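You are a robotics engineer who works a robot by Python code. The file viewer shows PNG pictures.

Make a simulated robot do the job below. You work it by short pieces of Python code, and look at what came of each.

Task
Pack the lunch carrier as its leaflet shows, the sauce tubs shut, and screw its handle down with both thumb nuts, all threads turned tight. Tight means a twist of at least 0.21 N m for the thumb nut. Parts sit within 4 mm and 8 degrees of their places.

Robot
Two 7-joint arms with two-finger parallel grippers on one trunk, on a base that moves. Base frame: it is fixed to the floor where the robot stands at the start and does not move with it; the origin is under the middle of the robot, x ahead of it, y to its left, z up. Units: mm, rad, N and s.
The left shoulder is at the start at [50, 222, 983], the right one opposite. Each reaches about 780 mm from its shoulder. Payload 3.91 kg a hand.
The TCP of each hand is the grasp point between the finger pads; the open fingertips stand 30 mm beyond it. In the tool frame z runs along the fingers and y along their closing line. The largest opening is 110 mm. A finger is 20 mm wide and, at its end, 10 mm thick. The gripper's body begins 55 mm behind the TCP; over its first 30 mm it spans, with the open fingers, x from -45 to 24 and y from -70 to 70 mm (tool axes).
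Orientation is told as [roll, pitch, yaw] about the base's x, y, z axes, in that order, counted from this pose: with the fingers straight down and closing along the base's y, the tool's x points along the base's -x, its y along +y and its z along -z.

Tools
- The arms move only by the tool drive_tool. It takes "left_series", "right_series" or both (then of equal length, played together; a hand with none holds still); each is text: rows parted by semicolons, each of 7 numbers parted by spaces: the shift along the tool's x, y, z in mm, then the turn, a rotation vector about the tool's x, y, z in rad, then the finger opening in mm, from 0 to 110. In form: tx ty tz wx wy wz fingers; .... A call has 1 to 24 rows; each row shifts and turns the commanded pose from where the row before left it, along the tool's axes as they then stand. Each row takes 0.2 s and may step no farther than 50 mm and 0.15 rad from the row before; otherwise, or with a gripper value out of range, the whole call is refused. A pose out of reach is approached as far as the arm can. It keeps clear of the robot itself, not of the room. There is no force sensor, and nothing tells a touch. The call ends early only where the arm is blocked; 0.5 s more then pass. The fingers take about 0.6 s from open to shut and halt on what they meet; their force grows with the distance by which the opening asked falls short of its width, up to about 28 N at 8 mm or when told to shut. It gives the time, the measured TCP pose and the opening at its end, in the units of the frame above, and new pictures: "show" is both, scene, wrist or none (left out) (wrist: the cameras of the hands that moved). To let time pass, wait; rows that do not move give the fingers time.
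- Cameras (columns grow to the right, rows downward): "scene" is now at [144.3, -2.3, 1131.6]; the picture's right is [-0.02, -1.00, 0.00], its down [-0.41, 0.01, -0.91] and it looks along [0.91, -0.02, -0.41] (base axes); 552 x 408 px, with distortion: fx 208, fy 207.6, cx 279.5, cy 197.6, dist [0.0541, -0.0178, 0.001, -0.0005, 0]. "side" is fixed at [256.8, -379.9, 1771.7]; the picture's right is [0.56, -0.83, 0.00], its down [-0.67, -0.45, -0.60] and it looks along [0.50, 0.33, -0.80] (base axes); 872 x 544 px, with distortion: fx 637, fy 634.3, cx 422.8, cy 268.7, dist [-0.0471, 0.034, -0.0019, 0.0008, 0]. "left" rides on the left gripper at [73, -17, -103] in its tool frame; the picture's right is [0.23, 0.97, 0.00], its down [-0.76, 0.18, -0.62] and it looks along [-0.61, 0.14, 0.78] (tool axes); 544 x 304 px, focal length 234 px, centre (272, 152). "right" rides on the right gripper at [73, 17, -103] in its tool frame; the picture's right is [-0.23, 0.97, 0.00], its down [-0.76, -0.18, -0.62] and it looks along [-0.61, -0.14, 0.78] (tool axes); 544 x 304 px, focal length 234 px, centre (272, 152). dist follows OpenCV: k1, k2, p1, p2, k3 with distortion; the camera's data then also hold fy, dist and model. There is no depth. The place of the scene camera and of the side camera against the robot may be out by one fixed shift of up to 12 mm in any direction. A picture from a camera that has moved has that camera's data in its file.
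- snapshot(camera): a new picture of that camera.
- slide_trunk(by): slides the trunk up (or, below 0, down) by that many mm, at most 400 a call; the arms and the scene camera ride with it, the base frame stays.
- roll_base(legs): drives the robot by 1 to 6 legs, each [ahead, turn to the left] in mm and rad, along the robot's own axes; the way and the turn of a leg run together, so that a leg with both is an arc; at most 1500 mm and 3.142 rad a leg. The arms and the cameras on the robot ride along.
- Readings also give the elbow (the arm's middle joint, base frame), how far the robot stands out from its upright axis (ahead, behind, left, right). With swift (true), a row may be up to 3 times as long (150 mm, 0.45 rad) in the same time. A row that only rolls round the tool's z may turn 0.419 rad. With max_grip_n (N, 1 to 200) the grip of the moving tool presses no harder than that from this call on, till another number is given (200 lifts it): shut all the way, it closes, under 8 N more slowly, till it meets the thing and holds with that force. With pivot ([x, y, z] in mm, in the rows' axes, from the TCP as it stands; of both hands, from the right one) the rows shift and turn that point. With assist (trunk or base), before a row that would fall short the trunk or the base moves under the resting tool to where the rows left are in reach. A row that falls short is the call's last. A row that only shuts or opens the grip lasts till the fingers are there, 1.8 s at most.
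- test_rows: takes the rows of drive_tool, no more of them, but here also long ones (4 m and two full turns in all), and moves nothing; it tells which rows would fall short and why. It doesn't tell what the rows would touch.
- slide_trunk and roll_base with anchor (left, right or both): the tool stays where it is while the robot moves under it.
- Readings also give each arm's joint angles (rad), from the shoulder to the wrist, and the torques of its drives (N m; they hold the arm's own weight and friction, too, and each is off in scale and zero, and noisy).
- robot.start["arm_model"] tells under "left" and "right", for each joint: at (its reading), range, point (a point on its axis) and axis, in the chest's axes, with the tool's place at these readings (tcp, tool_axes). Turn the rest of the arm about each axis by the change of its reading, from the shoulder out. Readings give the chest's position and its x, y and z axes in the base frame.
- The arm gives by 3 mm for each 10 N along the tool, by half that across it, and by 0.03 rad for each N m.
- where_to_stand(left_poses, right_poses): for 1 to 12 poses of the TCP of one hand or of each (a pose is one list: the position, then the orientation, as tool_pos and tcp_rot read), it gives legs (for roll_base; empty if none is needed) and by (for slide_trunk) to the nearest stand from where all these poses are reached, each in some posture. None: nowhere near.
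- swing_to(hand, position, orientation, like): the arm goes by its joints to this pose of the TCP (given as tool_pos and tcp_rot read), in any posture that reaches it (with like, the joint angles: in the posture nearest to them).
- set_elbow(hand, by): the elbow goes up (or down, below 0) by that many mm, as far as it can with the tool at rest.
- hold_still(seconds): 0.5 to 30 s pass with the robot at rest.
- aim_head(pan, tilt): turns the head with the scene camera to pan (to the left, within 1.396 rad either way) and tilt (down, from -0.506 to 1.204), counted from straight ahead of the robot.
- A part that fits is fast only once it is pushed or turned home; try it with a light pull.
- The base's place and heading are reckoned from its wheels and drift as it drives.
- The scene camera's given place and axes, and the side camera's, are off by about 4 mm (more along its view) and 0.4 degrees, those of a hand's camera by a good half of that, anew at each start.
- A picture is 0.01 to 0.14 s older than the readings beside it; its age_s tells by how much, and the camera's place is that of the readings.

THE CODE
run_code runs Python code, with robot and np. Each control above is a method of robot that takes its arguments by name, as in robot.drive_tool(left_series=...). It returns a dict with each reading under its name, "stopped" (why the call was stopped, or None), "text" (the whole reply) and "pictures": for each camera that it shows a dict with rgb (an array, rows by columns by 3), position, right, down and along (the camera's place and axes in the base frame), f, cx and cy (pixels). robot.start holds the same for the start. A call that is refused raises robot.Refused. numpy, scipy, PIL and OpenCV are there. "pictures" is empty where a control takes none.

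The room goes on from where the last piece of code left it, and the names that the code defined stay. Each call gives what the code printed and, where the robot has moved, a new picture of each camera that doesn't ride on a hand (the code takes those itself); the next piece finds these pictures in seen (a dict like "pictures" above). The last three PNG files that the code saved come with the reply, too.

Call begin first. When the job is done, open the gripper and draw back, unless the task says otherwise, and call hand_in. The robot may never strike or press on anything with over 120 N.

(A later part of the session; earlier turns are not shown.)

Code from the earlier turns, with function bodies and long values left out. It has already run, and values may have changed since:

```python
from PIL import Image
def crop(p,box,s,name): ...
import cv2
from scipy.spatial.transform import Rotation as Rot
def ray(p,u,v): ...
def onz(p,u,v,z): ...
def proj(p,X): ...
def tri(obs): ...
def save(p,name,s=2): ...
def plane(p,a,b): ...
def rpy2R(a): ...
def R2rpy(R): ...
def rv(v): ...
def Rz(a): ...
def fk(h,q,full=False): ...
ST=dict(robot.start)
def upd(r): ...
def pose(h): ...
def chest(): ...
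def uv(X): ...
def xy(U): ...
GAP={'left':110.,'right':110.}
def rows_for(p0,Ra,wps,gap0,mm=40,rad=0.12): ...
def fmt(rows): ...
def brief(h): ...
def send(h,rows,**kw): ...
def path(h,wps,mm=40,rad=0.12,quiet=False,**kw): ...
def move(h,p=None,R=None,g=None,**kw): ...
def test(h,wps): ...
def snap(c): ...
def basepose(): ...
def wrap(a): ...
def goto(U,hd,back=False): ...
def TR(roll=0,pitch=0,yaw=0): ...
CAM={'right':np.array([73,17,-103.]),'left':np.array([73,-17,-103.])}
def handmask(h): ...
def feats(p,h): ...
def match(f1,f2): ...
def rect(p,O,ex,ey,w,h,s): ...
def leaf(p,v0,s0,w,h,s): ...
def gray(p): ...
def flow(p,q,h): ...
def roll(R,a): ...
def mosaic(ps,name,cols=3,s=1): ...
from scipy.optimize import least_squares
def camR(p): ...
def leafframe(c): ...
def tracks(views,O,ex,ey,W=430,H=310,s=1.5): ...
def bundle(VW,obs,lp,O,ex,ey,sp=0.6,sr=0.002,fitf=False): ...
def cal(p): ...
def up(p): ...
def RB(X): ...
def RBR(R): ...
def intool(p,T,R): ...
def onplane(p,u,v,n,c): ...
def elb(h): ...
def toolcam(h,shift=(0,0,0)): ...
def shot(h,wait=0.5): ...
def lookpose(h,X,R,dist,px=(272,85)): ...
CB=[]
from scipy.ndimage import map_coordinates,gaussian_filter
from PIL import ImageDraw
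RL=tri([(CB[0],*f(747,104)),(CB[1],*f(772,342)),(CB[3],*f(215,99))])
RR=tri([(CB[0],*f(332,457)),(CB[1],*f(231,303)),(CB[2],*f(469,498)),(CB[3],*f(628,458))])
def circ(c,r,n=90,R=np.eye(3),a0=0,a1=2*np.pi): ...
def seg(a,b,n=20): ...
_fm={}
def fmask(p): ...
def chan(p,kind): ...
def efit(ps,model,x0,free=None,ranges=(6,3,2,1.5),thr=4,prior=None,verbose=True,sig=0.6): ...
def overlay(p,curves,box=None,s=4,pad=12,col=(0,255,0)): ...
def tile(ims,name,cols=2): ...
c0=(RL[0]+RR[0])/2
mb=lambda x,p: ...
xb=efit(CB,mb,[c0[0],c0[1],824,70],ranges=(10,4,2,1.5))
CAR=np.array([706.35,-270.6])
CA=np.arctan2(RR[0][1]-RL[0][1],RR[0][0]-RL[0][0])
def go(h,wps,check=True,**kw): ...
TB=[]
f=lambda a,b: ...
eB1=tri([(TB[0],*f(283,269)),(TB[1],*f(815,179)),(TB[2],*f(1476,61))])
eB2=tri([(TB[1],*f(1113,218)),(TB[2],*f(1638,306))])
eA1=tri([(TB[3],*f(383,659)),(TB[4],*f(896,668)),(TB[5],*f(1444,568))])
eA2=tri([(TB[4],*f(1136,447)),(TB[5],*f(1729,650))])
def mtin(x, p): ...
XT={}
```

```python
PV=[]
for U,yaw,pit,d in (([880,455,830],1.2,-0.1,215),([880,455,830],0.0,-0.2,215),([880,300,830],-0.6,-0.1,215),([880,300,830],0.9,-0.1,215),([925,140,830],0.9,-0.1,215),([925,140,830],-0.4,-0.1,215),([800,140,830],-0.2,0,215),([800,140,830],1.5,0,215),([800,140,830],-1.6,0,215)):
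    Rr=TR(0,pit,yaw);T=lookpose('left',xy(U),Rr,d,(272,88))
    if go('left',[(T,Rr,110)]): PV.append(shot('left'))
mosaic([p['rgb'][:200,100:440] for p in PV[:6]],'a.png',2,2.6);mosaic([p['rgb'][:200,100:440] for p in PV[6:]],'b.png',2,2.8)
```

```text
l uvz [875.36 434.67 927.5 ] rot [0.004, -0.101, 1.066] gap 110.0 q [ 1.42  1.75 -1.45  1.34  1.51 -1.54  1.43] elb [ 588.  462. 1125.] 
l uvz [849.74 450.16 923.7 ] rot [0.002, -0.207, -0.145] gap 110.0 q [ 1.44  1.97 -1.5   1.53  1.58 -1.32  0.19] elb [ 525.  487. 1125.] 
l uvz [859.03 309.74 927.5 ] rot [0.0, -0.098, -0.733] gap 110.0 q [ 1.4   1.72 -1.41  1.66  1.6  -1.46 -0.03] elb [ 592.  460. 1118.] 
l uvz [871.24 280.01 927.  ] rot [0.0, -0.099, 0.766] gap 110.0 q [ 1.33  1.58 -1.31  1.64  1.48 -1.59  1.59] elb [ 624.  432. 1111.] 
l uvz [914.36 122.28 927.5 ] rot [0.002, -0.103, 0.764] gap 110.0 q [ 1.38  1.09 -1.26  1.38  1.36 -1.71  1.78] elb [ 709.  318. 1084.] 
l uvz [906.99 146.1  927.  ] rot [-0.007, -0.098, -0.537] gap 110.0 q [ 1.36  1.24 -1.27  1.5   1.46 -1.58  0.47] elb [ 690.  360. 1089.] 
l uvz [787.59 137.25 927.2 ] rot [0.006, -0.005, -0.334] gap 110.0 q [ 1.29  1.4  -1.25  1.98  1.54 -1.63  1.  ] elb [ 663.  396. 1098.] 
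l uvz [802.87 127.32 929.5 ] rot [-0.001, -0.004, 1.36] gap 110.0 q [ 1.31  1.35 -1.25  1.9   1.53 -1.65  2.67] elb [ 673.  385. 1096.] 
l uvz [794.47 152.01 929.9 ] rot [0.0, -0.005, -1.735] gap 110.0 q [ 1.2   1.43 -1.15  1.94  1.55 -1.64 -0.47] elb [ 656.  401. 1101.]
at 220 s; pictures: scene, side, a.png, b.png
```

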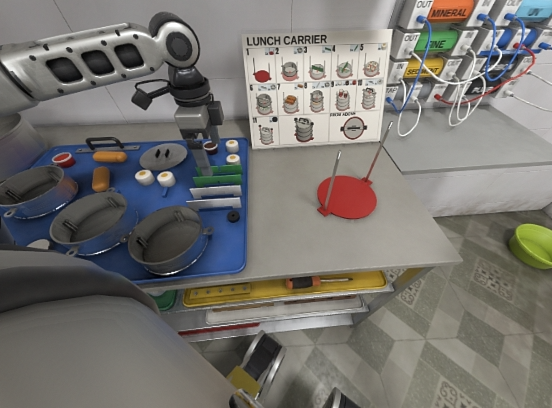

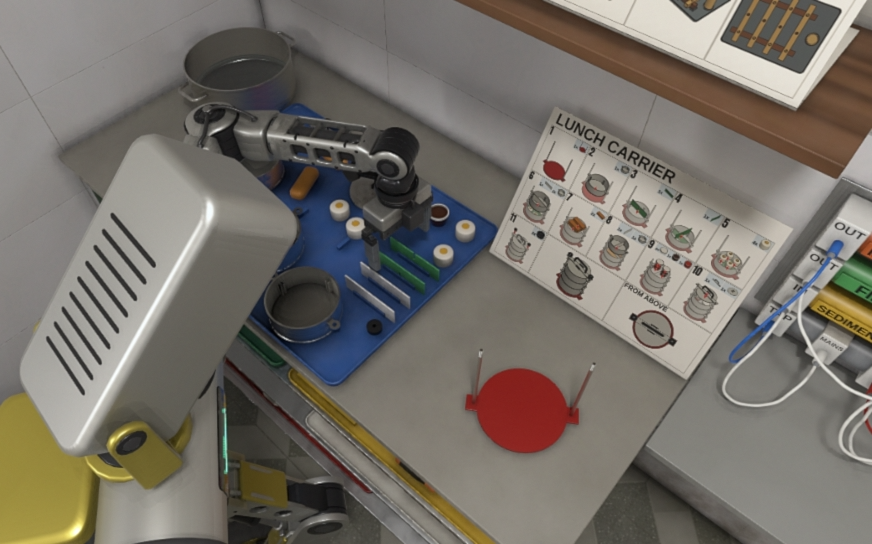

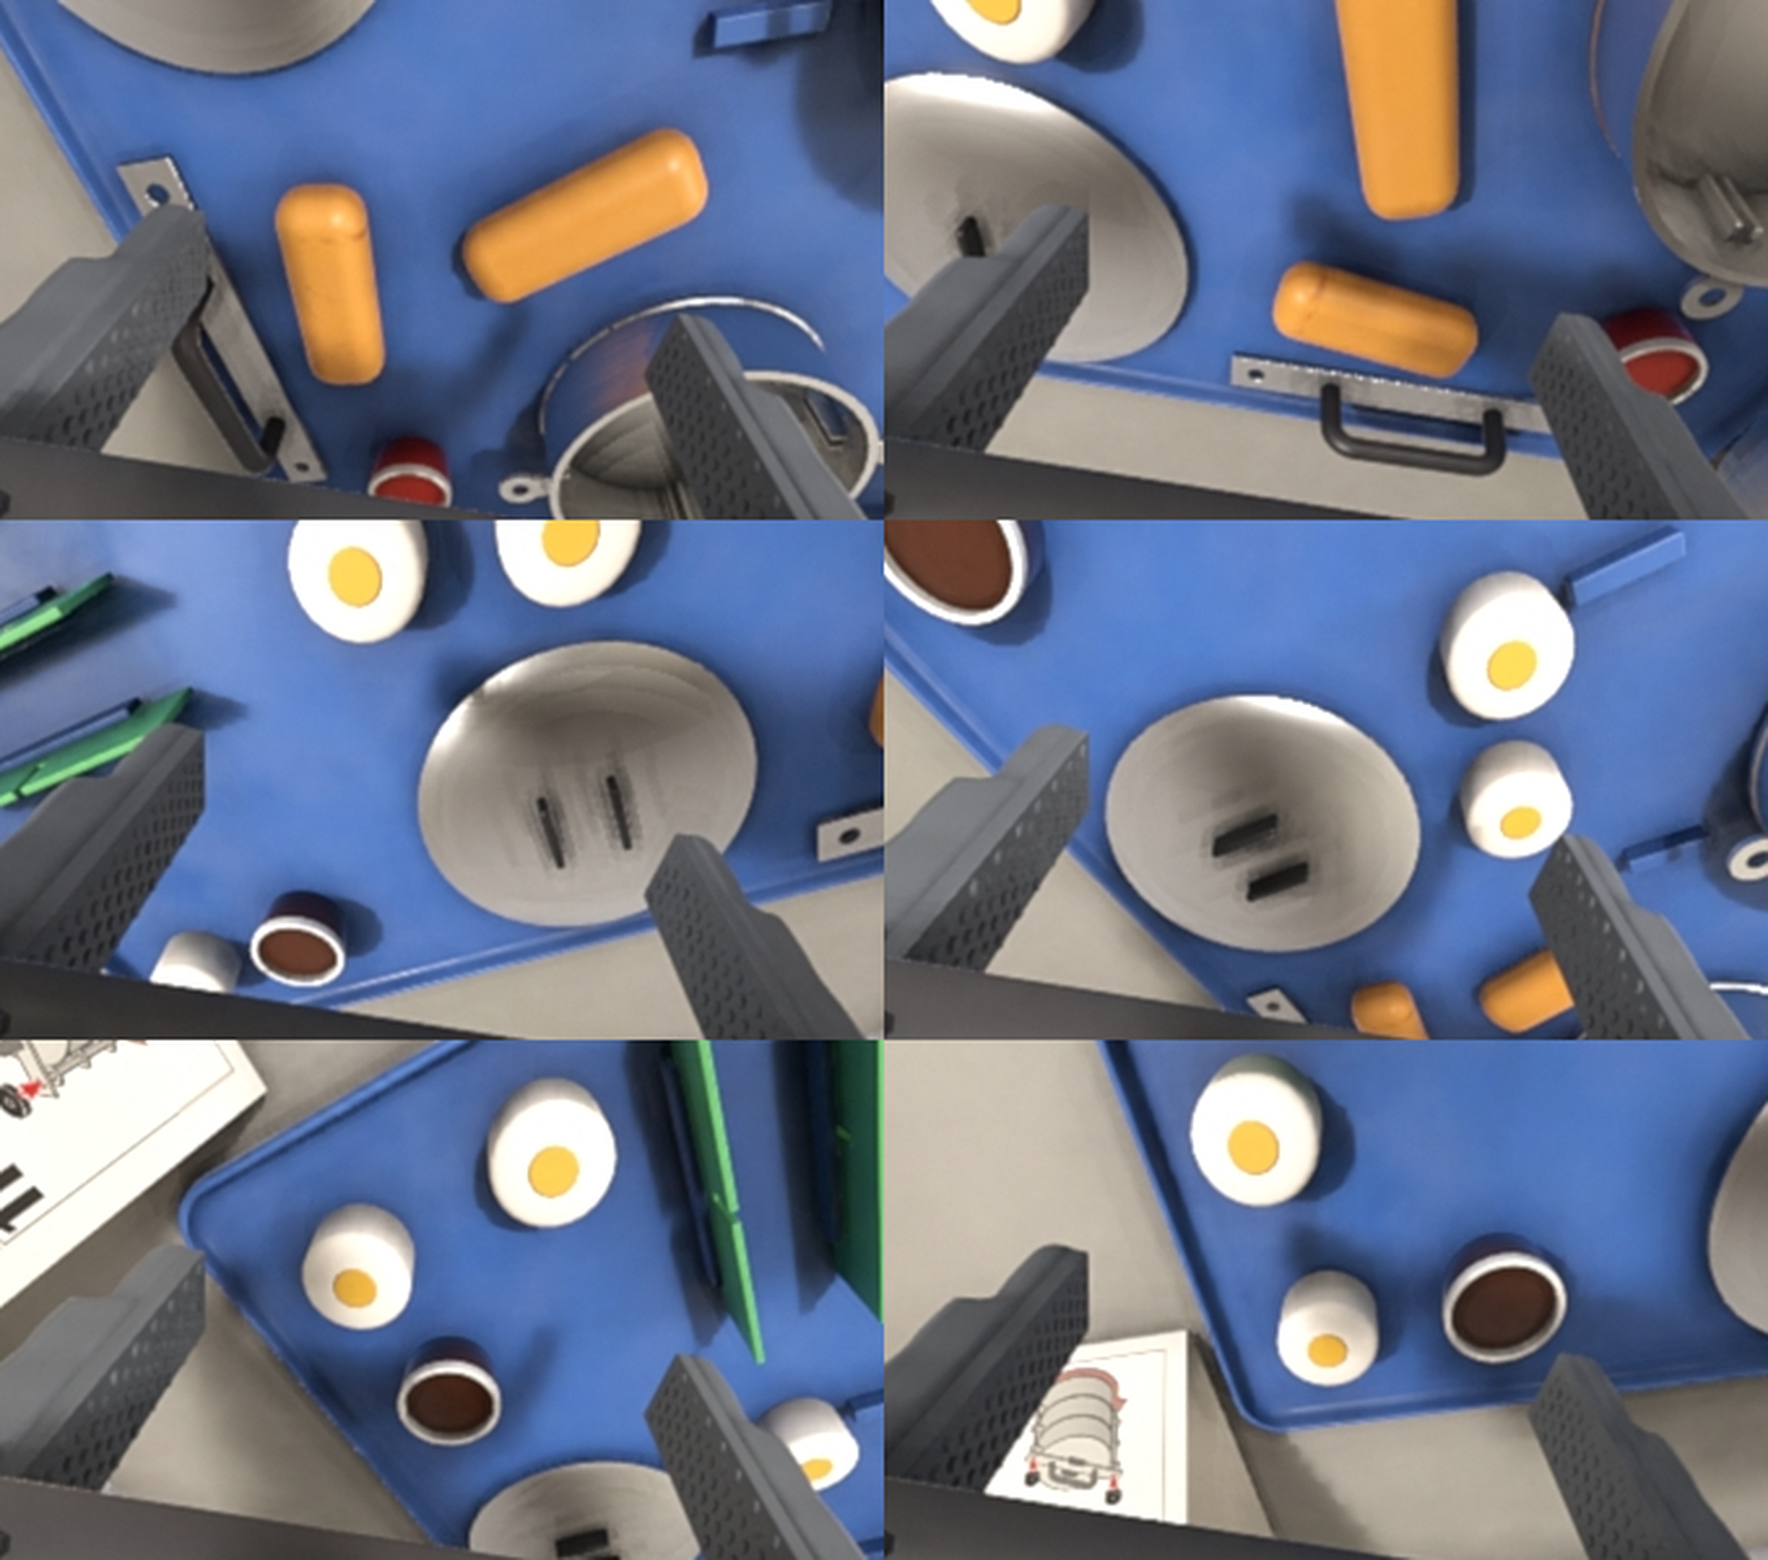

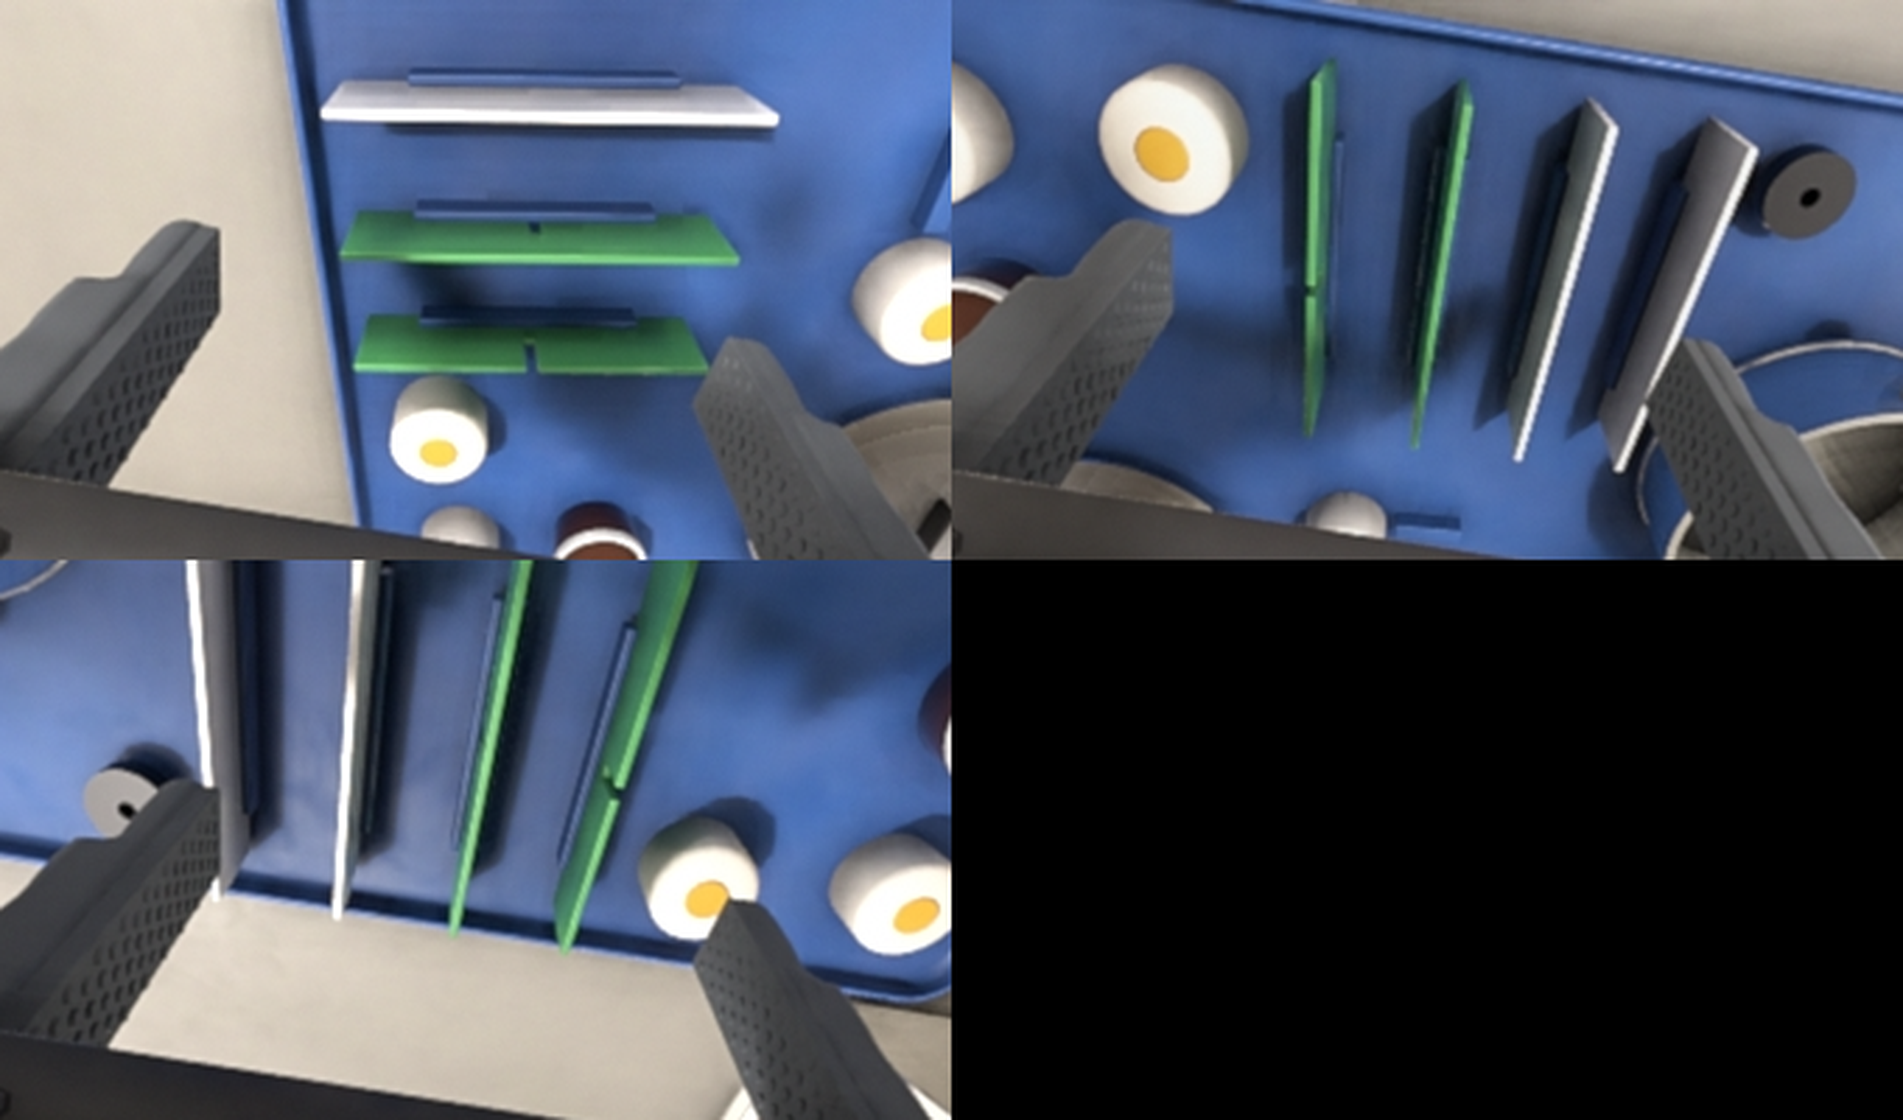

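```python
fa=lambda a,b:(a%884/2.6-0.5+100,b%520/2.6-0.5)
fb=lambda a,b:(a%952/2.8-0.5+100,b%560/2.8-0.5)
def T_(nm,*o):
    X,e=tri(o);print(nm,X,'uv',uv(X)[:2],e);return X
g1r=T_('g1 top r',(PV[6],*fb(355,369)),(PV[7],*fb(1315,81)),(PV[8],*fb(566,951)));g1l=T_('g1 top l',(PV[6],*fb(708,374)),(PV[7],*fb(1309,437)))
T_('g1 bot r',(PV[6],*fb(368,315)),(PV[7],*fb(1334,61)))
T_('g1 notch',(PV[6],*fb(531,371)),(PV[7],*fb(1310,291)),(PV[8],*fb(615,792)))
g2r=T_('g2 top r',(PV[6],*fb(341,258)),(PV[7],*fb(1468,95)),(PV[8],*fb(455,936)));g2l=T_('g2 top l',(PV[6],*fb(740,262)),(PV[7],*fb(1416,448)))
w1r=T_('w1 top r',(PV[6],*fb(321,117)),(PV[7],*fb(1614,128)),(PV[8],*fb(338,917)));w1l=T_('w1 top l',(PV[6],*fb(779,121)),(PV[7],*fb(1518,461)))
T_('w1 bot r',(PV[6],*fb(342,82)),(PV[7],*fb(1592,99)))
print(np.linalg.norm(g1r-g1l),np.linalg.norm(g2r-g2l),np.linalg.norm(w1r-w1l))
T_('nut2',(PV[7],*fb(1809,197)),(PV[8],*fb(126,810)))
e4=T_('egg4',(PV[4],*fa(553,1171)),(PV[5],*fa(1253,1148)),(PV[6],*fb(438,452)),(PV[7],*fb(1161,155)))
e3=T_('egg3',(PV[4],*fa(355,1288)),(PV[5],*fa(1327,1351)),(PV[8],*fb(916,915)))
e2=T_('egg2',(PV[2],*fa(355,576)),(PV[3],*fa(1511,665)),(PV[4],*fa(816,1468)))
e1=T_('egg1',(PV[2],*fa(570,539)),(PV[3],*fa(1520,821)))
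tb=T_('tubB',(PV[2],*fa(298,948)),(PV[4],*fa(449,1401)),(PV[5],*fa(1505,1306)))
h1=T_('handle hole r',(PV[0],*fa(157,194)),(PV[1],*fa(1256,373)),(PV[2],*fa(850,835)),(PV[3],*fa(1273,1005)))
h2=T_('handle hole l',(PV[0],*fa(304,467)),(TB[3],*((422%640)/2+119.5,(749%400)/2-0.5)));print(np.linalg.norm(h1-h2))
# tin ribs, from overlay crops
def boxof(p,curves,pad=12):
    a=np.vstack([proj(p,c[0]) for c in curves]);return max(0,int(a[:,0].min()-pad)),max(0,int(a[:,1].min()-pad))
b1,b2=boxof(TB[1],mtin(XT['B'],0)),boxof(TB[2],mtin(XT['B'],0))
g=lambda b,x,y:(x%859/4.5-0.5+b[0],y/4.5-0.5+b[1])
def loc(X,x): return Rz(-x[3])@(X-[x[0],x[1],0])
for nm,a,b in [('rib top',(394,558),(1022,520)),('rib top2',(417,560),(1043,535)),('rib bot',(397,492),(1037,466)),('rib bot2',(418,495),(1055,480)),('rib near',(203,305),(1089,190)),('rib near2',(203,333),(1064,206))]:
    X,e=tri([(TB[1],*g(b1,*a)),(TB[2],*g(b2,*b))]);print(nm,loc(X,XT['B']),e)
```

```text
g1 top r [844.26 -17.75 837.9 ] uv [838.97  96.05] [0.5, 0.3, 0.4]
g1 top l [857.54 101.34 840.32] uv [836.1  215.83] [0.7, 0.7]
g1 bot r [843.24 -17.24 803.55] uv [837.89  96.41] [0.2, 0.2]
g1 notch [850.66  41.99 839.13] uv [837.27 156.1 ] [0.6, 0.5, 1.0]
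g2 top r [804.42 -14.26 836.82] uv [799.02  94.13] [1.4, 1.1, 0.4]
g2 top l [817.88 106.92 839.12] uv [796.05 216.03] [0.7, 0.7]
w1 top r [764.33  -8.18 839.32] uv [758.48  94.76] [0.7, 0.2, 0.6]
w1 top l [778.5  111.9  839.46] uv [756.36 215.66] [0.3, 0.3]
w1 bot r [763.43  -8.2  804.02] uv [757.59  94.62] [0.1, 0.1]
119.84367170967545 121.95370215426883 120.91825646126789
nut2 [691.1   16.52 817.45] uv [682.59 109.39] [0.8, 0.8]
egg4 [891.42   3.91 830.66] uv [882.78 123.85] [0.5, 0.3, 0.3, 0.5]
egg3 [966.35   2.59 831.8 ] uv [957.2  132.63] [0.2, 0.6, 0.4]
egg2 [851.71 182.49 831.02] uv [819.4  295.46] [0.4, 0.8, 0.5]
egg1 [871.45 238.36 830.41] uv [831.44 353.48] [0.2, 0.2]
tubB [969.68  68.19 825.36] uv [951.67 198.08] [0.9, 0.7, 1.1]
handle hole r [1036.05  302.05  806.58] uv [985.97 438.74] [0.6, 1.0, 1.0, 0.4]
handle hole l [1049.78  459.13  808.97] uv [978.43 596.24] [0.1, 0.1]
157.70348706781792
rib top [  4.49  54.7  847.83] [1.0, 1.0]
rib top2 [ -0.93  52.16 850.3 ] [1.6, 1.6]
rib bot [  2.55  58.49 811.03] [0.1, 0.1]
rib bot2 [ -3.02  56.44 813.42] [0.6, 0.6]
rib near [ 57.07  -2.88 838.74] [0.3, 0.3]
rib near2 [ 57.     3.78 838.62] [0.6, 0.6]
at 220 s; pictures: none, as the robot has not moved
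```

```python
def hullpts(q,n=80):
    h=cv2.convexHull(q.astype(np.float32))[:,0].astype(float);h=np.vstack([h,h[:1]]);d=np.diff(h,axis=0);L=np.linalg.norm(d,axis=1);cs=np.r_[0,np.cumsum(L)]
    s=(np.arange(n)+0.5)/n*cs[-1];k=np.searchsorted(cs,s)-1;P_=h[k]+d[k]*((s-cs[k])/L[k])[:,None];t=d[k]/L[k][:,None];N=np.c_[t[:,1],-t[:,0]]
    if np.mean(((P_-P_.mean(0))*N).sum(1))<0: N=-N
    return P_,N
def sfit(ps,model,x0,ch,pol=1,free=None,ranges=(8,4,2,1.5),thr=5,verbose=True,prior=None,n=80):
    """convex silhouette; pol=+1: the thing is brighter in ch than its surround"""
    x=np.array(x0,float);free=list(range(len(x))) if free is None else list(free);ims=[gaussian_filter(chan(p,ch),0.6) for p in ps]
    for rg in ranges:
        data=[]
        for p,im in zip(ps,ims):
            m=fmask(p);H,W=m.shape;q,N=hullpts(proj(p,model(x)),n)
            ok=(q[:,0]>2)&(q[:,0]<W-3)&(q[:,1]>2)&(q[:,1]<H-3);ok[ok]=m[q[ok,1].round().astype(int),q[ok,0].round().astype(int)]>0
            s=np.arange(-rg-0.5,rg+0.51,0.125);G=q[:,None,:]+s[None,:,None]*N[:,None,:]
            v=map_coordinates(im,[G[...,1],G[...,0]],order=3,mode='nearest');d=v[:,:-8]-v[:,8:];sc=s[4:-4];d=abs(d) if pol==0 else d*pol
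            k=d.argmax(1);ok&=(d.max(1)>thr)&(k>0)&(k<d.shape[1]-1)
            if ok.any(): data.append((p,((q+sc[k][:,None]*N)*N).sum(1)[ok],N[ok]))
        def res(z):
            y=x.copy();y[free]=z;Pm=model(y);r=[(proj(p,Pm)@N.T).max(0)-e for p,e,N in data]
            if prior is not None: r.append(((y-np.array(x0,float))/np.array(prior,float))[free])
            return np.concatenate(r)
        s_=least_squares(res,x[free],loss='cauchy',f_scale=max(0.3,rg/6),x_scale='jac',diff_step=1e-6);x[free]=s_.x
    r=s_.fun
    if verbose: print('sfit',np.round(x,3).tolist(),'n',len(r),'med|r| %.2f'%np.median(abs(r)),'inl %.2f'%np.mean(abs(r)<0.6))
    return x
def sover(p,Pm,s=4,pad=12,box=None):
    q,_=hullpts(proj(p,Pm),70);X=np.array([ray(p,*a)[0]+200*ray(p,*a)[1] for a in q]);return overlay(p,[X],s=s,pad=pad,box=box)
def lathe(prof,n=48):
    a=np.linspace(0,2*np.pi,n,endpoint=False);return np.vstack([np.c_[r*np.cos(a),r*np.sin(a),z+0*a] for r,z in prof])
def cylpts(R,H,f):
    t=np.linspace(0,np.pi/2,5);return lathe([(R-f+f*np.cos(a),H-f+f*np.sin(a)) for a in t]+[(R-f+f*np.cos(a),f-f*np.sin(a)) for a in t])
megg=lambda x:cylpts(x[3],x[4],x[5])+x[:3]
_sp=np.array([(np.cos(e)*np.cos(a),np.cos(e)*np.sin(a),np.sin(e)) for e in np.linspace(0,np.pi/2,6) for a in np.linspace(0,np.pi/2,6)])
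def rbox(L,W,H,f): return np.vstack([(np.array([L/2-f,W/2-f,H/2-f])+f*_sp)*s for s in [(a,b,c) for a in(1,-1) for b in(1,-1) for c in(1,-1)]])+[0,0,H/2]
mroll=lambda x:rbox(*x[4:8])@Rz(x[3]).T+x[:3]
ZT=803.5
xe4=sfit([PV[i] for i in(4,5,6,7)],megg,[*e4[:2],ZT,18,27.5,4],'R')
xe3=sfit([PV[i] for i in(4,5,8)],megg,[*e3[:2],ZT,18,27.5,4],'R')
r2=onz(PV[0],*fa(590,215),815);r1=onz(PV[0],*fa(330,283),815)
d=onz(PV[0],*fa(690,168),815)-onz(PV[0],*fa(483,268),815);a2=np.arctan2(d[1],d[0]);d=onz(PV[0],*fa(320,195),815)-onz(PV[0],*fa(346,375),815);a1=np.arctan2(d[1],d[0])
xr2=sfit([PV[0],PV[1],TB[3],TB[4]],mroll,[*r2[:2],ZT,a2,80,30,24,8],'notblue',free=[0,1,3,4,5,6,7])
xr1=sfit([PV[0],PV[1],TB[3]],mroll,[*r1[:2],ZT,a1,80,30,24,8],'notblue',free=[0,1,3,4,5,6,7])
mrim=lambda x,p:[(*circ(x[:3],x[3],60),'G',1),(*circ(x[:3],x[4],60),'G',-1)]
xtb=efit([PV[i] for i in(2,4,5)],mrim,[*tb[:2],828,20,17])
tr0=tri([(TB[3],425/2+119.5,305/2-0.5),(TB[4],(863-640)/2+119.5,319/2-0.5)])[0];xtr=efit([TB[3],TB[4],TB[5]],mrim,[*tr0[:2],828,20,17])
lid0=tri([(PV[2],*fa(588,785)),(PV[3],*fa(1262,823))])[0]
mlid=lambda x,p:[(*circ(x[:3],x[3],120),'notblue',1)];xl=efit([PV[2],PV[3],PV[0],PV[1],PV[4]],mlid,[lid0[0],lid0[1],810,65],ranges=(14,6,3,1.5))
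tile([sover(PV[4],megg(xe4),6),sover(PV[6],megg(xe4),6),sover(PV[0],mroll(xr2),5),sover(PV[1],mroll(xr1),5),overlay(PV[5],mrim(xtb,0),s=7),overlay(PV[2],mlid(xl,0),s=3.5)],'a.png',3)
```

```text
sfit [891.235, 4.053, 800.303, 19.252, 31.832, 6.804] n 294 med|r| 0.31 inl 0.79
sfit [965.781, 2.412, 803.777, 18.952, 28.776, 4.763] n 240 med|r| 0.15 inl 0.79
sfit [888.481, 348.059, 803.5, -2.885, 85.853, 31.629, 27.737, 11.732] n 257 med|r| 0.12 inl 0.95
sfit [985.399, 353.871, 803.5, -1.824, 86.552, 32.024, 27.146, 12.153] n 240 med|r| 0.19 inl 0.97
fit [969.901, 67.848, 829.634, 21.622, 18.078] n 332 med|r| 0.15 inl 0.86
fit [992.042, 471.575, 830.405, 21.759, 17.883] n 295 med|r| 0.27 inl 0.76
fit [969.566, 208.442, 809.638, 66.727] n 397 med|r| 0.23 inl 0.93
at 220 s; pictures: a.png
```

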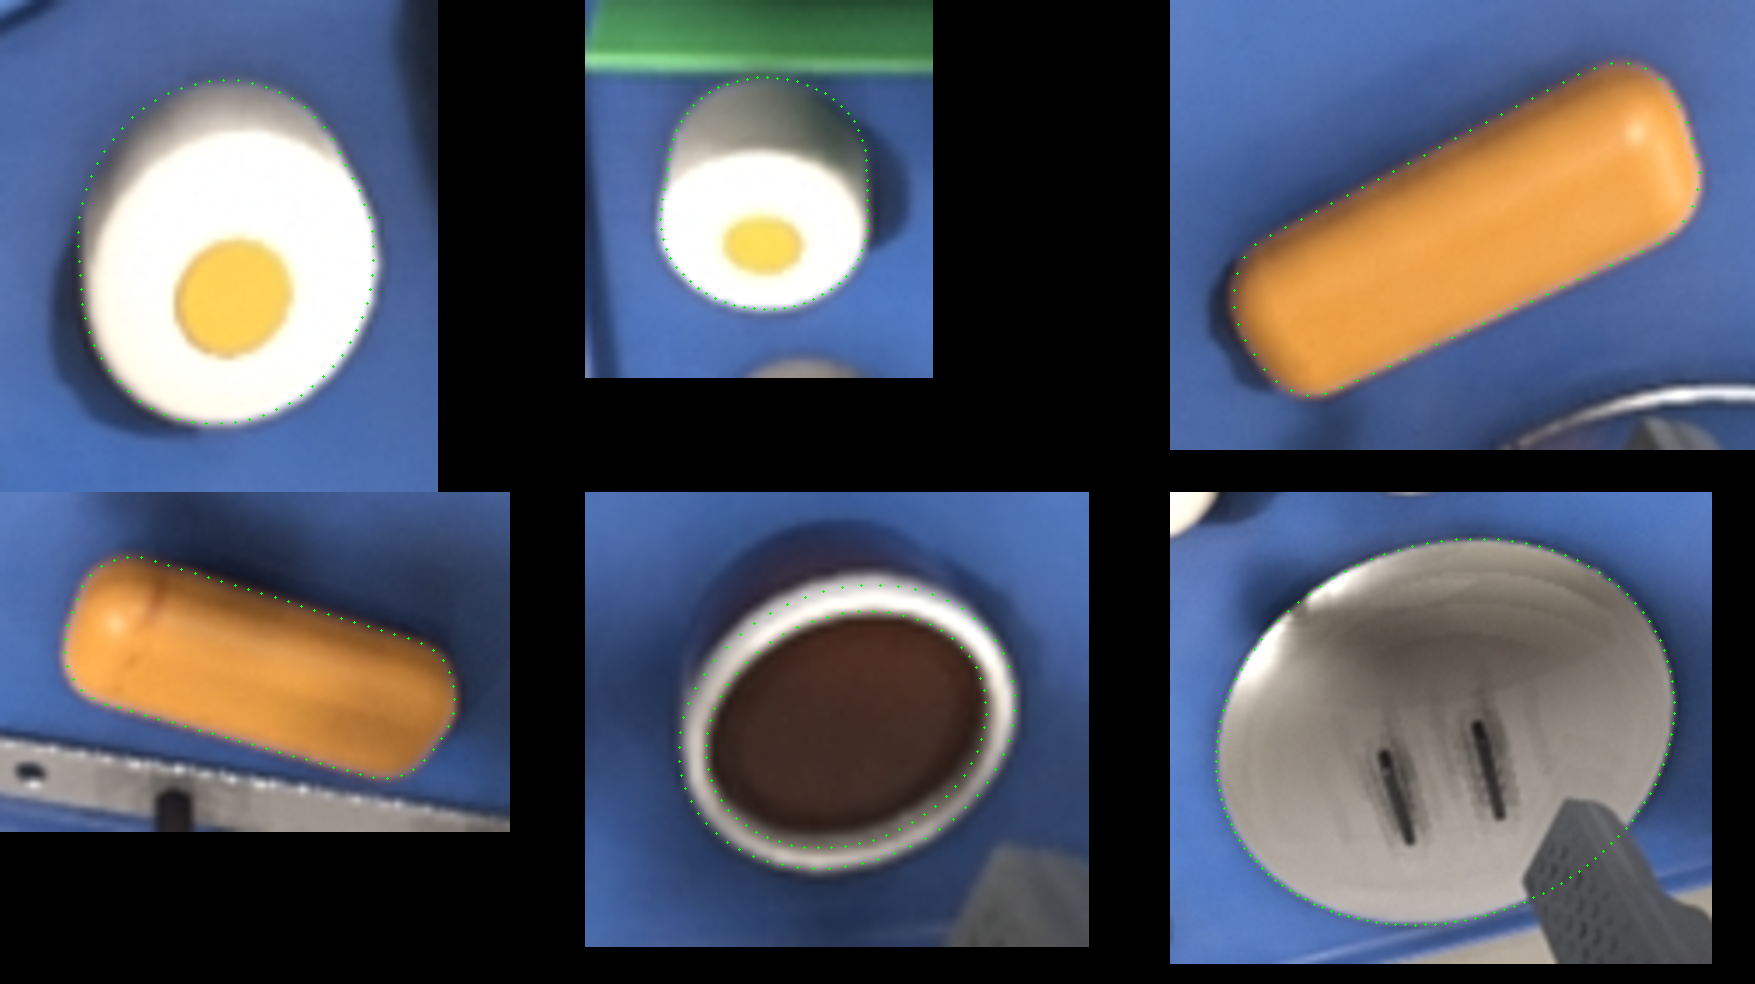

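```python
def D(yaw): return rpy2R([0,0,yaw])
EARR,EARZ,ROUT=78.4,-9.0,65.6
def tinR(x): return rv([x[4],x[5],0])@Rz(x[3])
def tinears(x): R=tinR(x);return [x[:3]+R@[s*EARR,0,EARZ] for s in(1,-1)]
def mtin6(x,p,ch='notblue'):
    x=np.array(x,float);R=tinR(x);out=[(*circ(x[:3],ROUT,140,R),ch,1)]
    for c,a in zip(tinears(x),(0,np.pi)):
        out+=[(*circ(c,3.6,20,R),ch,-1),(*circ(c,9.25,30,R,a0=a-2.0,a1=a+2.0),ch,1)]
    return out
PHI=2.304
def tingrasp(x,k):
    psi=x[3]+PHI+k*np.pi;R=D(psi);return np.array([x[0],x[1],0])-63.5*R[:,1],R
xA=np.r_[XT['A'][:4],0,0]
G,Rg=tingrasp(xA,-1)
go('left',[(xy([790,250,960]),TR(0,0,-1.3),None),(G+[0,0,960],Rg,26),(G+[0,0,905],Rg,26)])
p=shot('left');xA1=efit([p],mtin6,xA,free=[0,1,2,3],ranges=(5,3,2,1.5));print(xA1-xA)
tile([overlay(p,mtin6(xA1,p),box=(100,0,544,240),s=3.5)],'a.png')
```

```text
l uvz [742.95 531.33 905.4 ] rot [-0.004, 0.0, -0.919] gap 25.9 q [ 1.3   2.19 -1.58  1.53  1.75 -1.35 -0.84] elb [ 463.  496. 1155.] 
fit [854.597, 463.982, 856.869, -0.076, 0.0, 0.0] n 182 med|r| 0.14 inl 0.84
[-0.65 -0.45  0.92  0.    0.    0.  ]
at 224 s; pictures: scene, side, a.png
```

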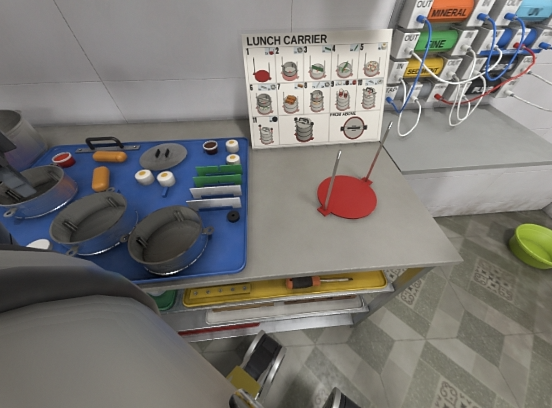

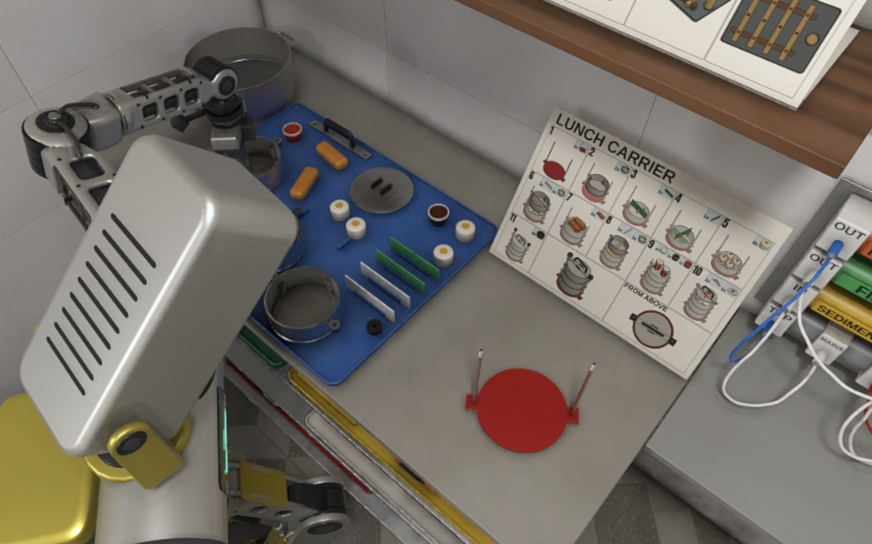

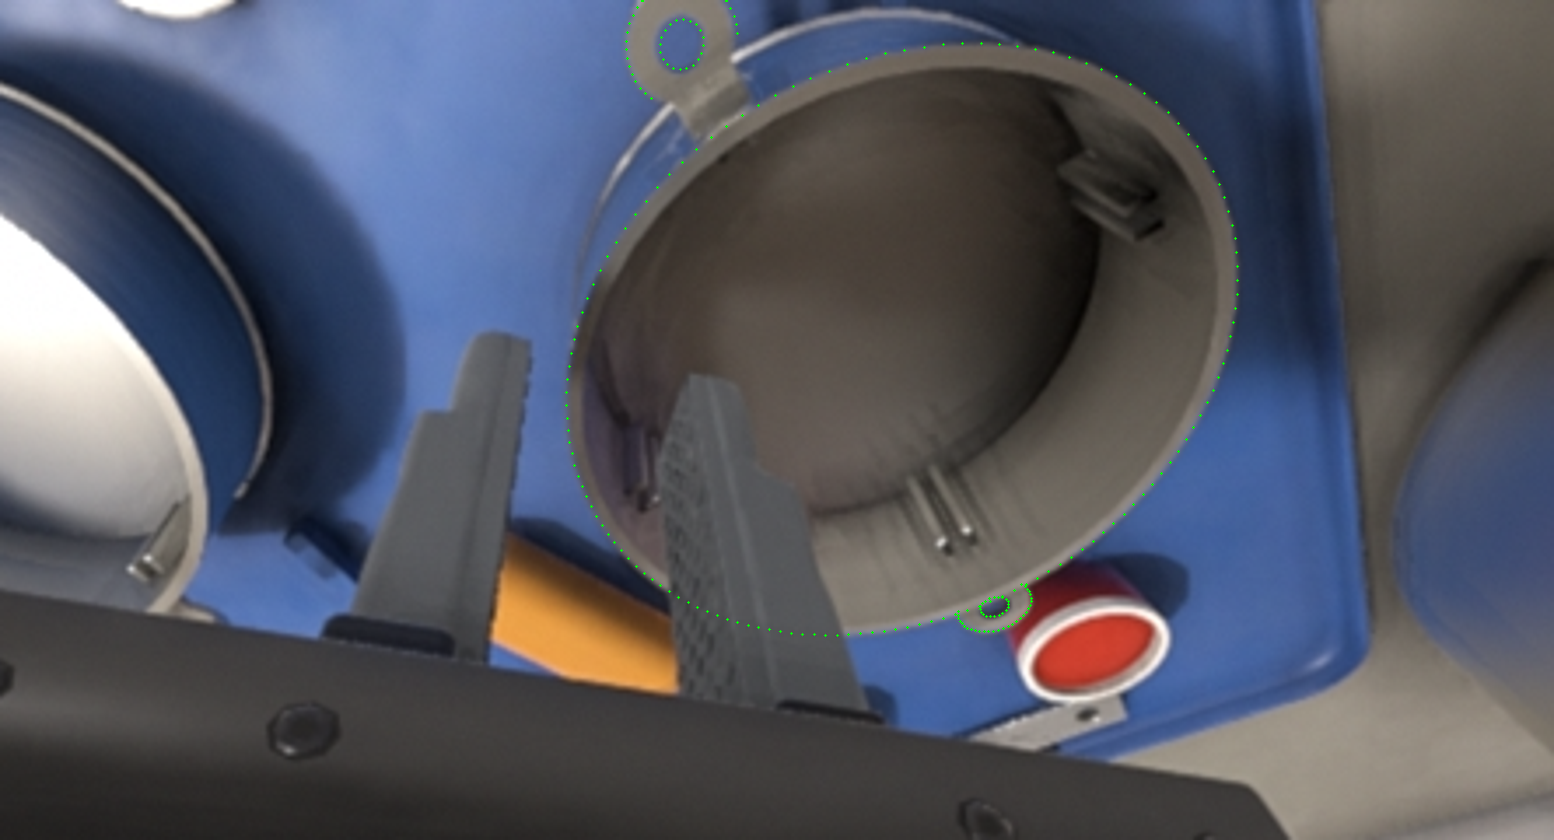

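```python
CMD={}
def sync(h,p=None):
    p=p or shot(h,0);CMD[h]=(p['T'].copy(),p['R'].copy())
sync('left',p);CMD['right']=pose('right')
LOG=[]
def apply_rows(h,rows):
    p,R=CMD[h];p=p.copy()
    for r in rows: p=p+R@np.array(r[:3]);R=R@rv(r[3:6])
    CMD[h]=(p,R)
def send(h,rows,**kw):
    r=None
    for i in range(0,len(rows),24):
        r=upd(robot.drive_tool(**{h+'_series':fmt(rows[i:i+24])},**kw));apply_rows(h,rows[i:i+24])
        GAP[h]=rows[min(i+23,len(rows)-1)][6]
        if r['stopped']:
            print('STOPPED',r['stopped']);CMD[h]=pose(h);break
    T,R=pose(h);LOG.append((h,T-CMD[h][0],Rot.from_matrix(R@CMD[h][1].T).as_rotvec()*1000))
    return r
def path(h,wps,mm=40,rad=0.12,quiet=False,**kw):
    p,R=CMD[h];r=send(h,rows_for(p,R,wps,GAP[h],mm,rad),**kw)
    if not quiet: brief(h)
    return r
def test(h,wps):
    p,R=CMD[h];rows=rows_for(p,R,wps,GAP[h],1e9,1.0)
    return robot.test_rows(**{h+'_series':fmt(rows)})['text']
def go(h,wps,check=True,silent=False,**kw):
    if check:
        t=test(h,wps)
        if not t.startswith('every'): raise RuntimeError('NOT MOVED: '+t)
    r=path(h,wps,quiet=True,**kw)
    if not silent: print(h[0],'xyz',pose(h)[0],'err',LOG[-1][1].round(1),LOG[-1][2].round(),'gap',ST[h+'_finger_gap'],'q',np.array(ST[h+'_joint angles']),'elb',elb(h).round(),r['stopped'] or '')
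    if r['stopped']: raise RuntimeError(r['stopped'])
    return r
def grip(h,g,**kw):
    r=send(h,[[0,0,0,0,0,0,g]],**kw);print('gap',ST[h+'_finger_gap'],r['stopped'] or '');return r
def torq(h,n=4):
    t=[]
    for i in range(n): upd(robot.hold_still(seconds=0.5));t.append(ST[h+'_joint torques'])
    return np.mean(t,0)
G,Rg=tingrasp((xA+xA1)/2,-1)
go('left',[(G+[0,0,861],Rg,26,15)])
p1=shot('left');x=efit([p1],mtin6,xA1,free=[0,1,2,3],ranges=(4,2,1.5));print('in tool',p1['R'].T@(x[:3]-p1['T']),p1['T']-CMD['left'][0])
tq0=torq('left');grip('left',0)
p2=shot('left');x2=efit([p2],mtin6,x,ranges=(4,2,1.5));print('in tool',p2['R'].T@(x2[:3]-p2['T']))
go('left',[(G+[0,0,885],Rg,0,8)])
p3=shot('left');x3=efit([p3],mtin6,x2+[0,0,24,0,0,0],ranges=(8,4,2,1.5));print('in tool',p3['R'].T@(x3[:3]-p3['T']));print(tq0,torq('left'))
tile([overlay(p2,mtin6(x2,p2),box=(200,0,544,240),s=2.7),overlay(p3,mtin6(x3,p3),box=(200,0,544,240),s=2.7)],'a.png')
```

```text
l xyz [802.9 424.  860. ] err [-1.7 -1.5 -1. ] [10. -1. -3.] gap 25.9 q [ 1.32  2.17 -1.72  1.53  1.73 -1.22 -0.82] elb [ 469.  496. 1146.] 
fit [854.271, 464.006, 856.227, -0.071, 0.0, 0.0] n 128 med|r| 0.12 inl 0.89
in tool [ 0.86 64.25  4.74] [-0.84 -1.23 -0.35]
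gap 3.4 
fit [854.331, 462.63, 856.309, -0.091, 0.005, -0.003] n 107 med|r| 0.14 inl 0.86
in tool [-0.57 63.38  4.65]
l xyz [805.7 424.6 885.3] err [ 1.1 -0.9  0.3] [ 6.  1. -4.] gap 3.4 q [ 1.29  2.19 -1.64  1.55  1.74 -1.29 -0.82] elb [ 466.  495. 1154.] 
fit [855.807, 463.627, 879.934, -0.092, 0.003, -0.0] n 96 med|r| 0.13 inl 0.83
in tool [-0.63 63.31  4.56]
[-1.94  3.28  5.5  -0.93  0.03 -0.04  0.03] [-1.93  3.77  6.1  -1.02 -0.03  0.01  0.03]
at 232 s; pictures: scene, side, a.png
```

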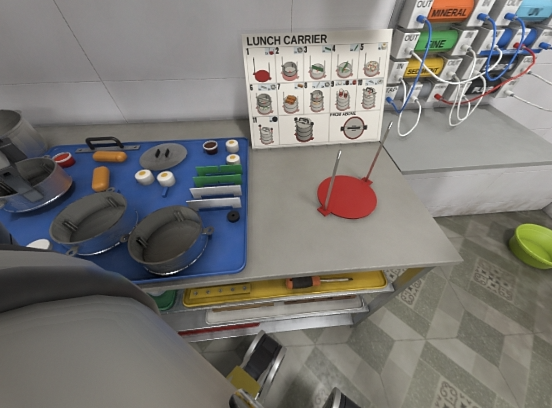

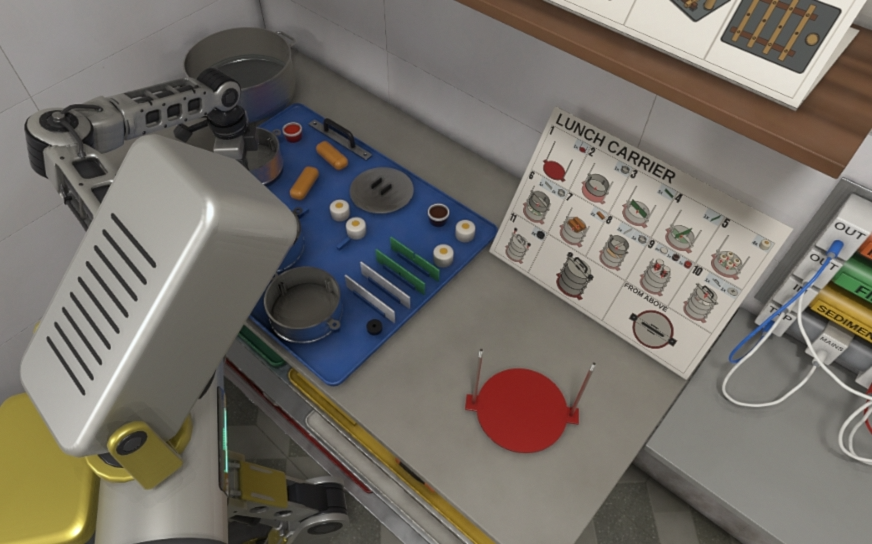

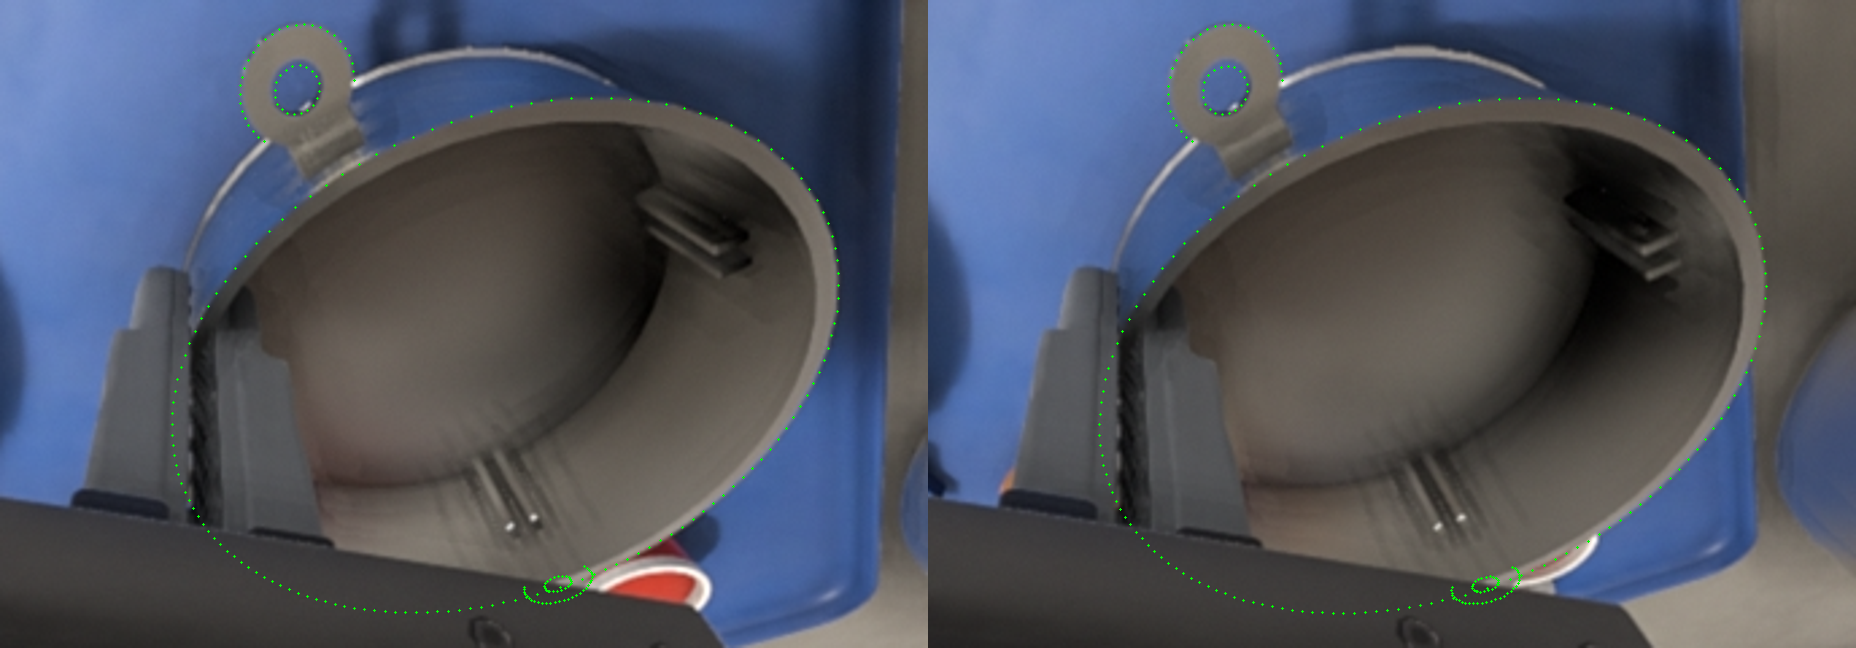

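```python
def rodedges(p,c,r,z0,z1,n=24):
    d=np.r_[c[:2]-p['position'][:2],0];d/=np.linalg.norm(d);s=np.array([-d[1],d[0],0])*r
    a,b=np.r_[c[:2],z0],np.r_[c[:2],z1]
    return [seg(a-s,b-s,n),seg(b+s,a+s,n)]
def mrods(x,p,z0=835,z1=955,ch='red',pol=1):
    return [(*e,ch,pol) for c in(x[0:2],x[2:4]) for e in rodedges(p,np.array(c),x[4],z0,z1)]
xr=efit(CB,mrods,[*RL[0][:2],*RR[0][:2],3],ranges=(3,2,1.5),thr=2)
d=xr[2:4]-xr[:2];print(np.linalg.norm(d),np.arctan2(d[1],d[0]),(xr[:2]+xr[2:4])/2)
for p in CB:
    y=efit([p],lambda x,p:mrods(np.r_[x[:2]-78.5*np.array([np.cos(x[2]),np.sin(x[2])]),x[:2]+78.5*np.array([np.cos(x[2]),np.sin(x[2])]),xr[4]],p),[*CAR,CA],ranges=(3,2,1.5),thr=2)
def inhand(x,p): return p['R'].T@(np.array(x[:3])-p['T']),p['R'].T@tinR(x)
HIN=inhand(x3,p3);print(HIN, inhand(x2,p2))
def tool_for(c,Robj,hin=None):
    t,Rr=hin or HIN;R=Robj@Rr.T;return np.array(c,float)-R@t,R
ZTIP=979.3
Th,Rh=tool_for([*CAR,ZTIP+80],Rz(CA));print(Th,R2rpy(Rh))
go('left',[(G+[0,0,960],Rg,0,25),(xy([790,300,990]),D(-1.2),0,30),(xy([770,60,1060]),D(-1.6),0,30),(Th,Rh,0,30)])
p=shot('left');save(p,'a.png',2.5)
```

```text
fit [671.651, -200.881, 740.847, -340.216, 2.422] n 283 med|r| 0.23 inl 0.76
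155.57015421595543 -1.1098598725273767 [ 706.25 -270.55]
fit [705.228, -273.829, -1.064] n 69 med|r| 0.11 inl 0.94
fit [707.048, -270.15, -1.106] n 90 med|r| 0.13 inl 0.89
fit [695.257, -278.394, -0.925] n 48 med|r| 0.15 inl 1.00
fit [706.397, -271.295, -1.117] n 76 med|r| 0.13 inl 0.91
(array([-0.63, 63.31,  4.56]), array([[-0.68,  0.73,  0.01],
       [ 0.73,  0.68, -0.  ],
       [-0.  ,  0.  , -1.  ]])) (array([-0.57, 63.38,  4.65]), array([[-0.68,  0.74,  0.  ],
       [ 0.74,  0.68, -0.  ],
       [-0.  ,  0.  , -1.  ]]))
[ 647.44 -247.39 1063.91] [-0.    0.01 -1.94]
Traceback (most recent call last):
  File "code36", line 18, in <module>
    go('left',[(G+[0,0,960],Rg,0,25),(xy([790,300,990]),D(-1.2),0,30),(xy([770,60,1060]),D(-1.6),0,30),(Th,Rh,0,30)])
    ~~^^^^^^^^^^^^^^^^^^^^^^^^^^^^^^^^^^^^^^^^^^^^^^^^^^^^^^^^^^^^^^^^^^^^^^^^^^^^^^^^^^^^^^^^^^^^^^^^^^^^^^^^^^^^^^^
  File "code35", line 29, in go
    t=test(h,wps)
  File "code35", line 26, in test
    return robot.test_rows(**{h+'_series':fmt(rows)})['text']
           ~~~~~~~~~~~~~~~^^^^^^^^^^^^^^^^^^^^^^^^^^^
Refused: the rows must be a list of 1 to 24 entries
at 232 s; pictures: none, as the robot has not moved
```

```python
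def test(h,wps):
    p,R=CMD[h];rows=rows_for(p,R,[w[:3] for w in wps],GAP[h],1e9,1.0)
    return robot.test_rows(**{h+'_series':fmt(rows[:24])})['text']
CA=-1.1105
Th,Rh=tool_for([*CAR,ZTIP+80],Rz(CA))
go('left',[(G+[0,0,960],Rg,0,25),(xy([790,300,990]),D(-1.2),0,30),(xy([770,60,1060]),D(-1.6),0,30),(Th,Rh,0,30)])
p=shot('left');save(p,'a.png',2.5);brief('right')
for az,el,dist in ((-2.3,0.6,260),(-2.5,0.6,260),(-2.1,0.5,260)):
    Rr=rpy2R([0,-(np.pi/2-el-0.38),az+np.pi+0.15]);T=lookpose('right',[*RR[0][:2],ZTIP],Rr,dist,(272,80));print(T,T+Rr@CAM['right'],test('right',[(T,Rr,None)]))
```

```text
l xyz [ 646.6 -250.5 1059.8] err [-0.8 -3.1 -4.1] [ 7.  2. -3.] gap 3.4 q [ 1.82  0.39 -1.47  1.49  1.8  -1.79 -0.03] elb [ 713.  119. 1183.] 
right pos [381.2, -525.0, 1138.5] rot [0.001, -0.197, -0.76] gap 110.0 q [2.201, 0.991, -1.719, 1.606, -1.326, 1.777, -2.524] elb [92.4, -449.7, 1216.1] chest z 1112.2 stopped None
[ 685.42 -419.77 1086.16] [ 606.61 -509.22 1131.04] right hand would fall short: row 1, 2 (row 1: joint 7 at its end (1 is at the shoulder); short by 41.0 mm and 0.227 rad; the last pose is in reach with the trunk moved by 50.0 mm; with assist the robot looks for a place from which the rows are in reach)
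[ 670.88 -407.13 1086.16] [ 575.86 -479.13 1131.04] right hand would fall short: row 1, 2 (row 1: joint 7 at its end (1 is at the shoulder); short by 16.0 mm and 0.087 rad; another posture of the arm reaches the last pose; with assist the robot looks for a place from which the rows are in reach)
[ 698.42 -438.74 1076.  ] [ 637.5  -545.68 1108.87] right hand would fall short: row 1, 2 (row 1: joint 7 at its end (1 is at the shoulder); short by 61.0 mm and 0.349 rad; no clear posture reaches the last pose from here; it does with the base 100.0 mm ahead and 0.0 to the left; it does with the tool turned by [-0.157, -0.367, -0.332] rad about the base axes; with assist the robot looks for a place from which the rows are in reach)
at 239 s; pictures: scene, side, a.png
```

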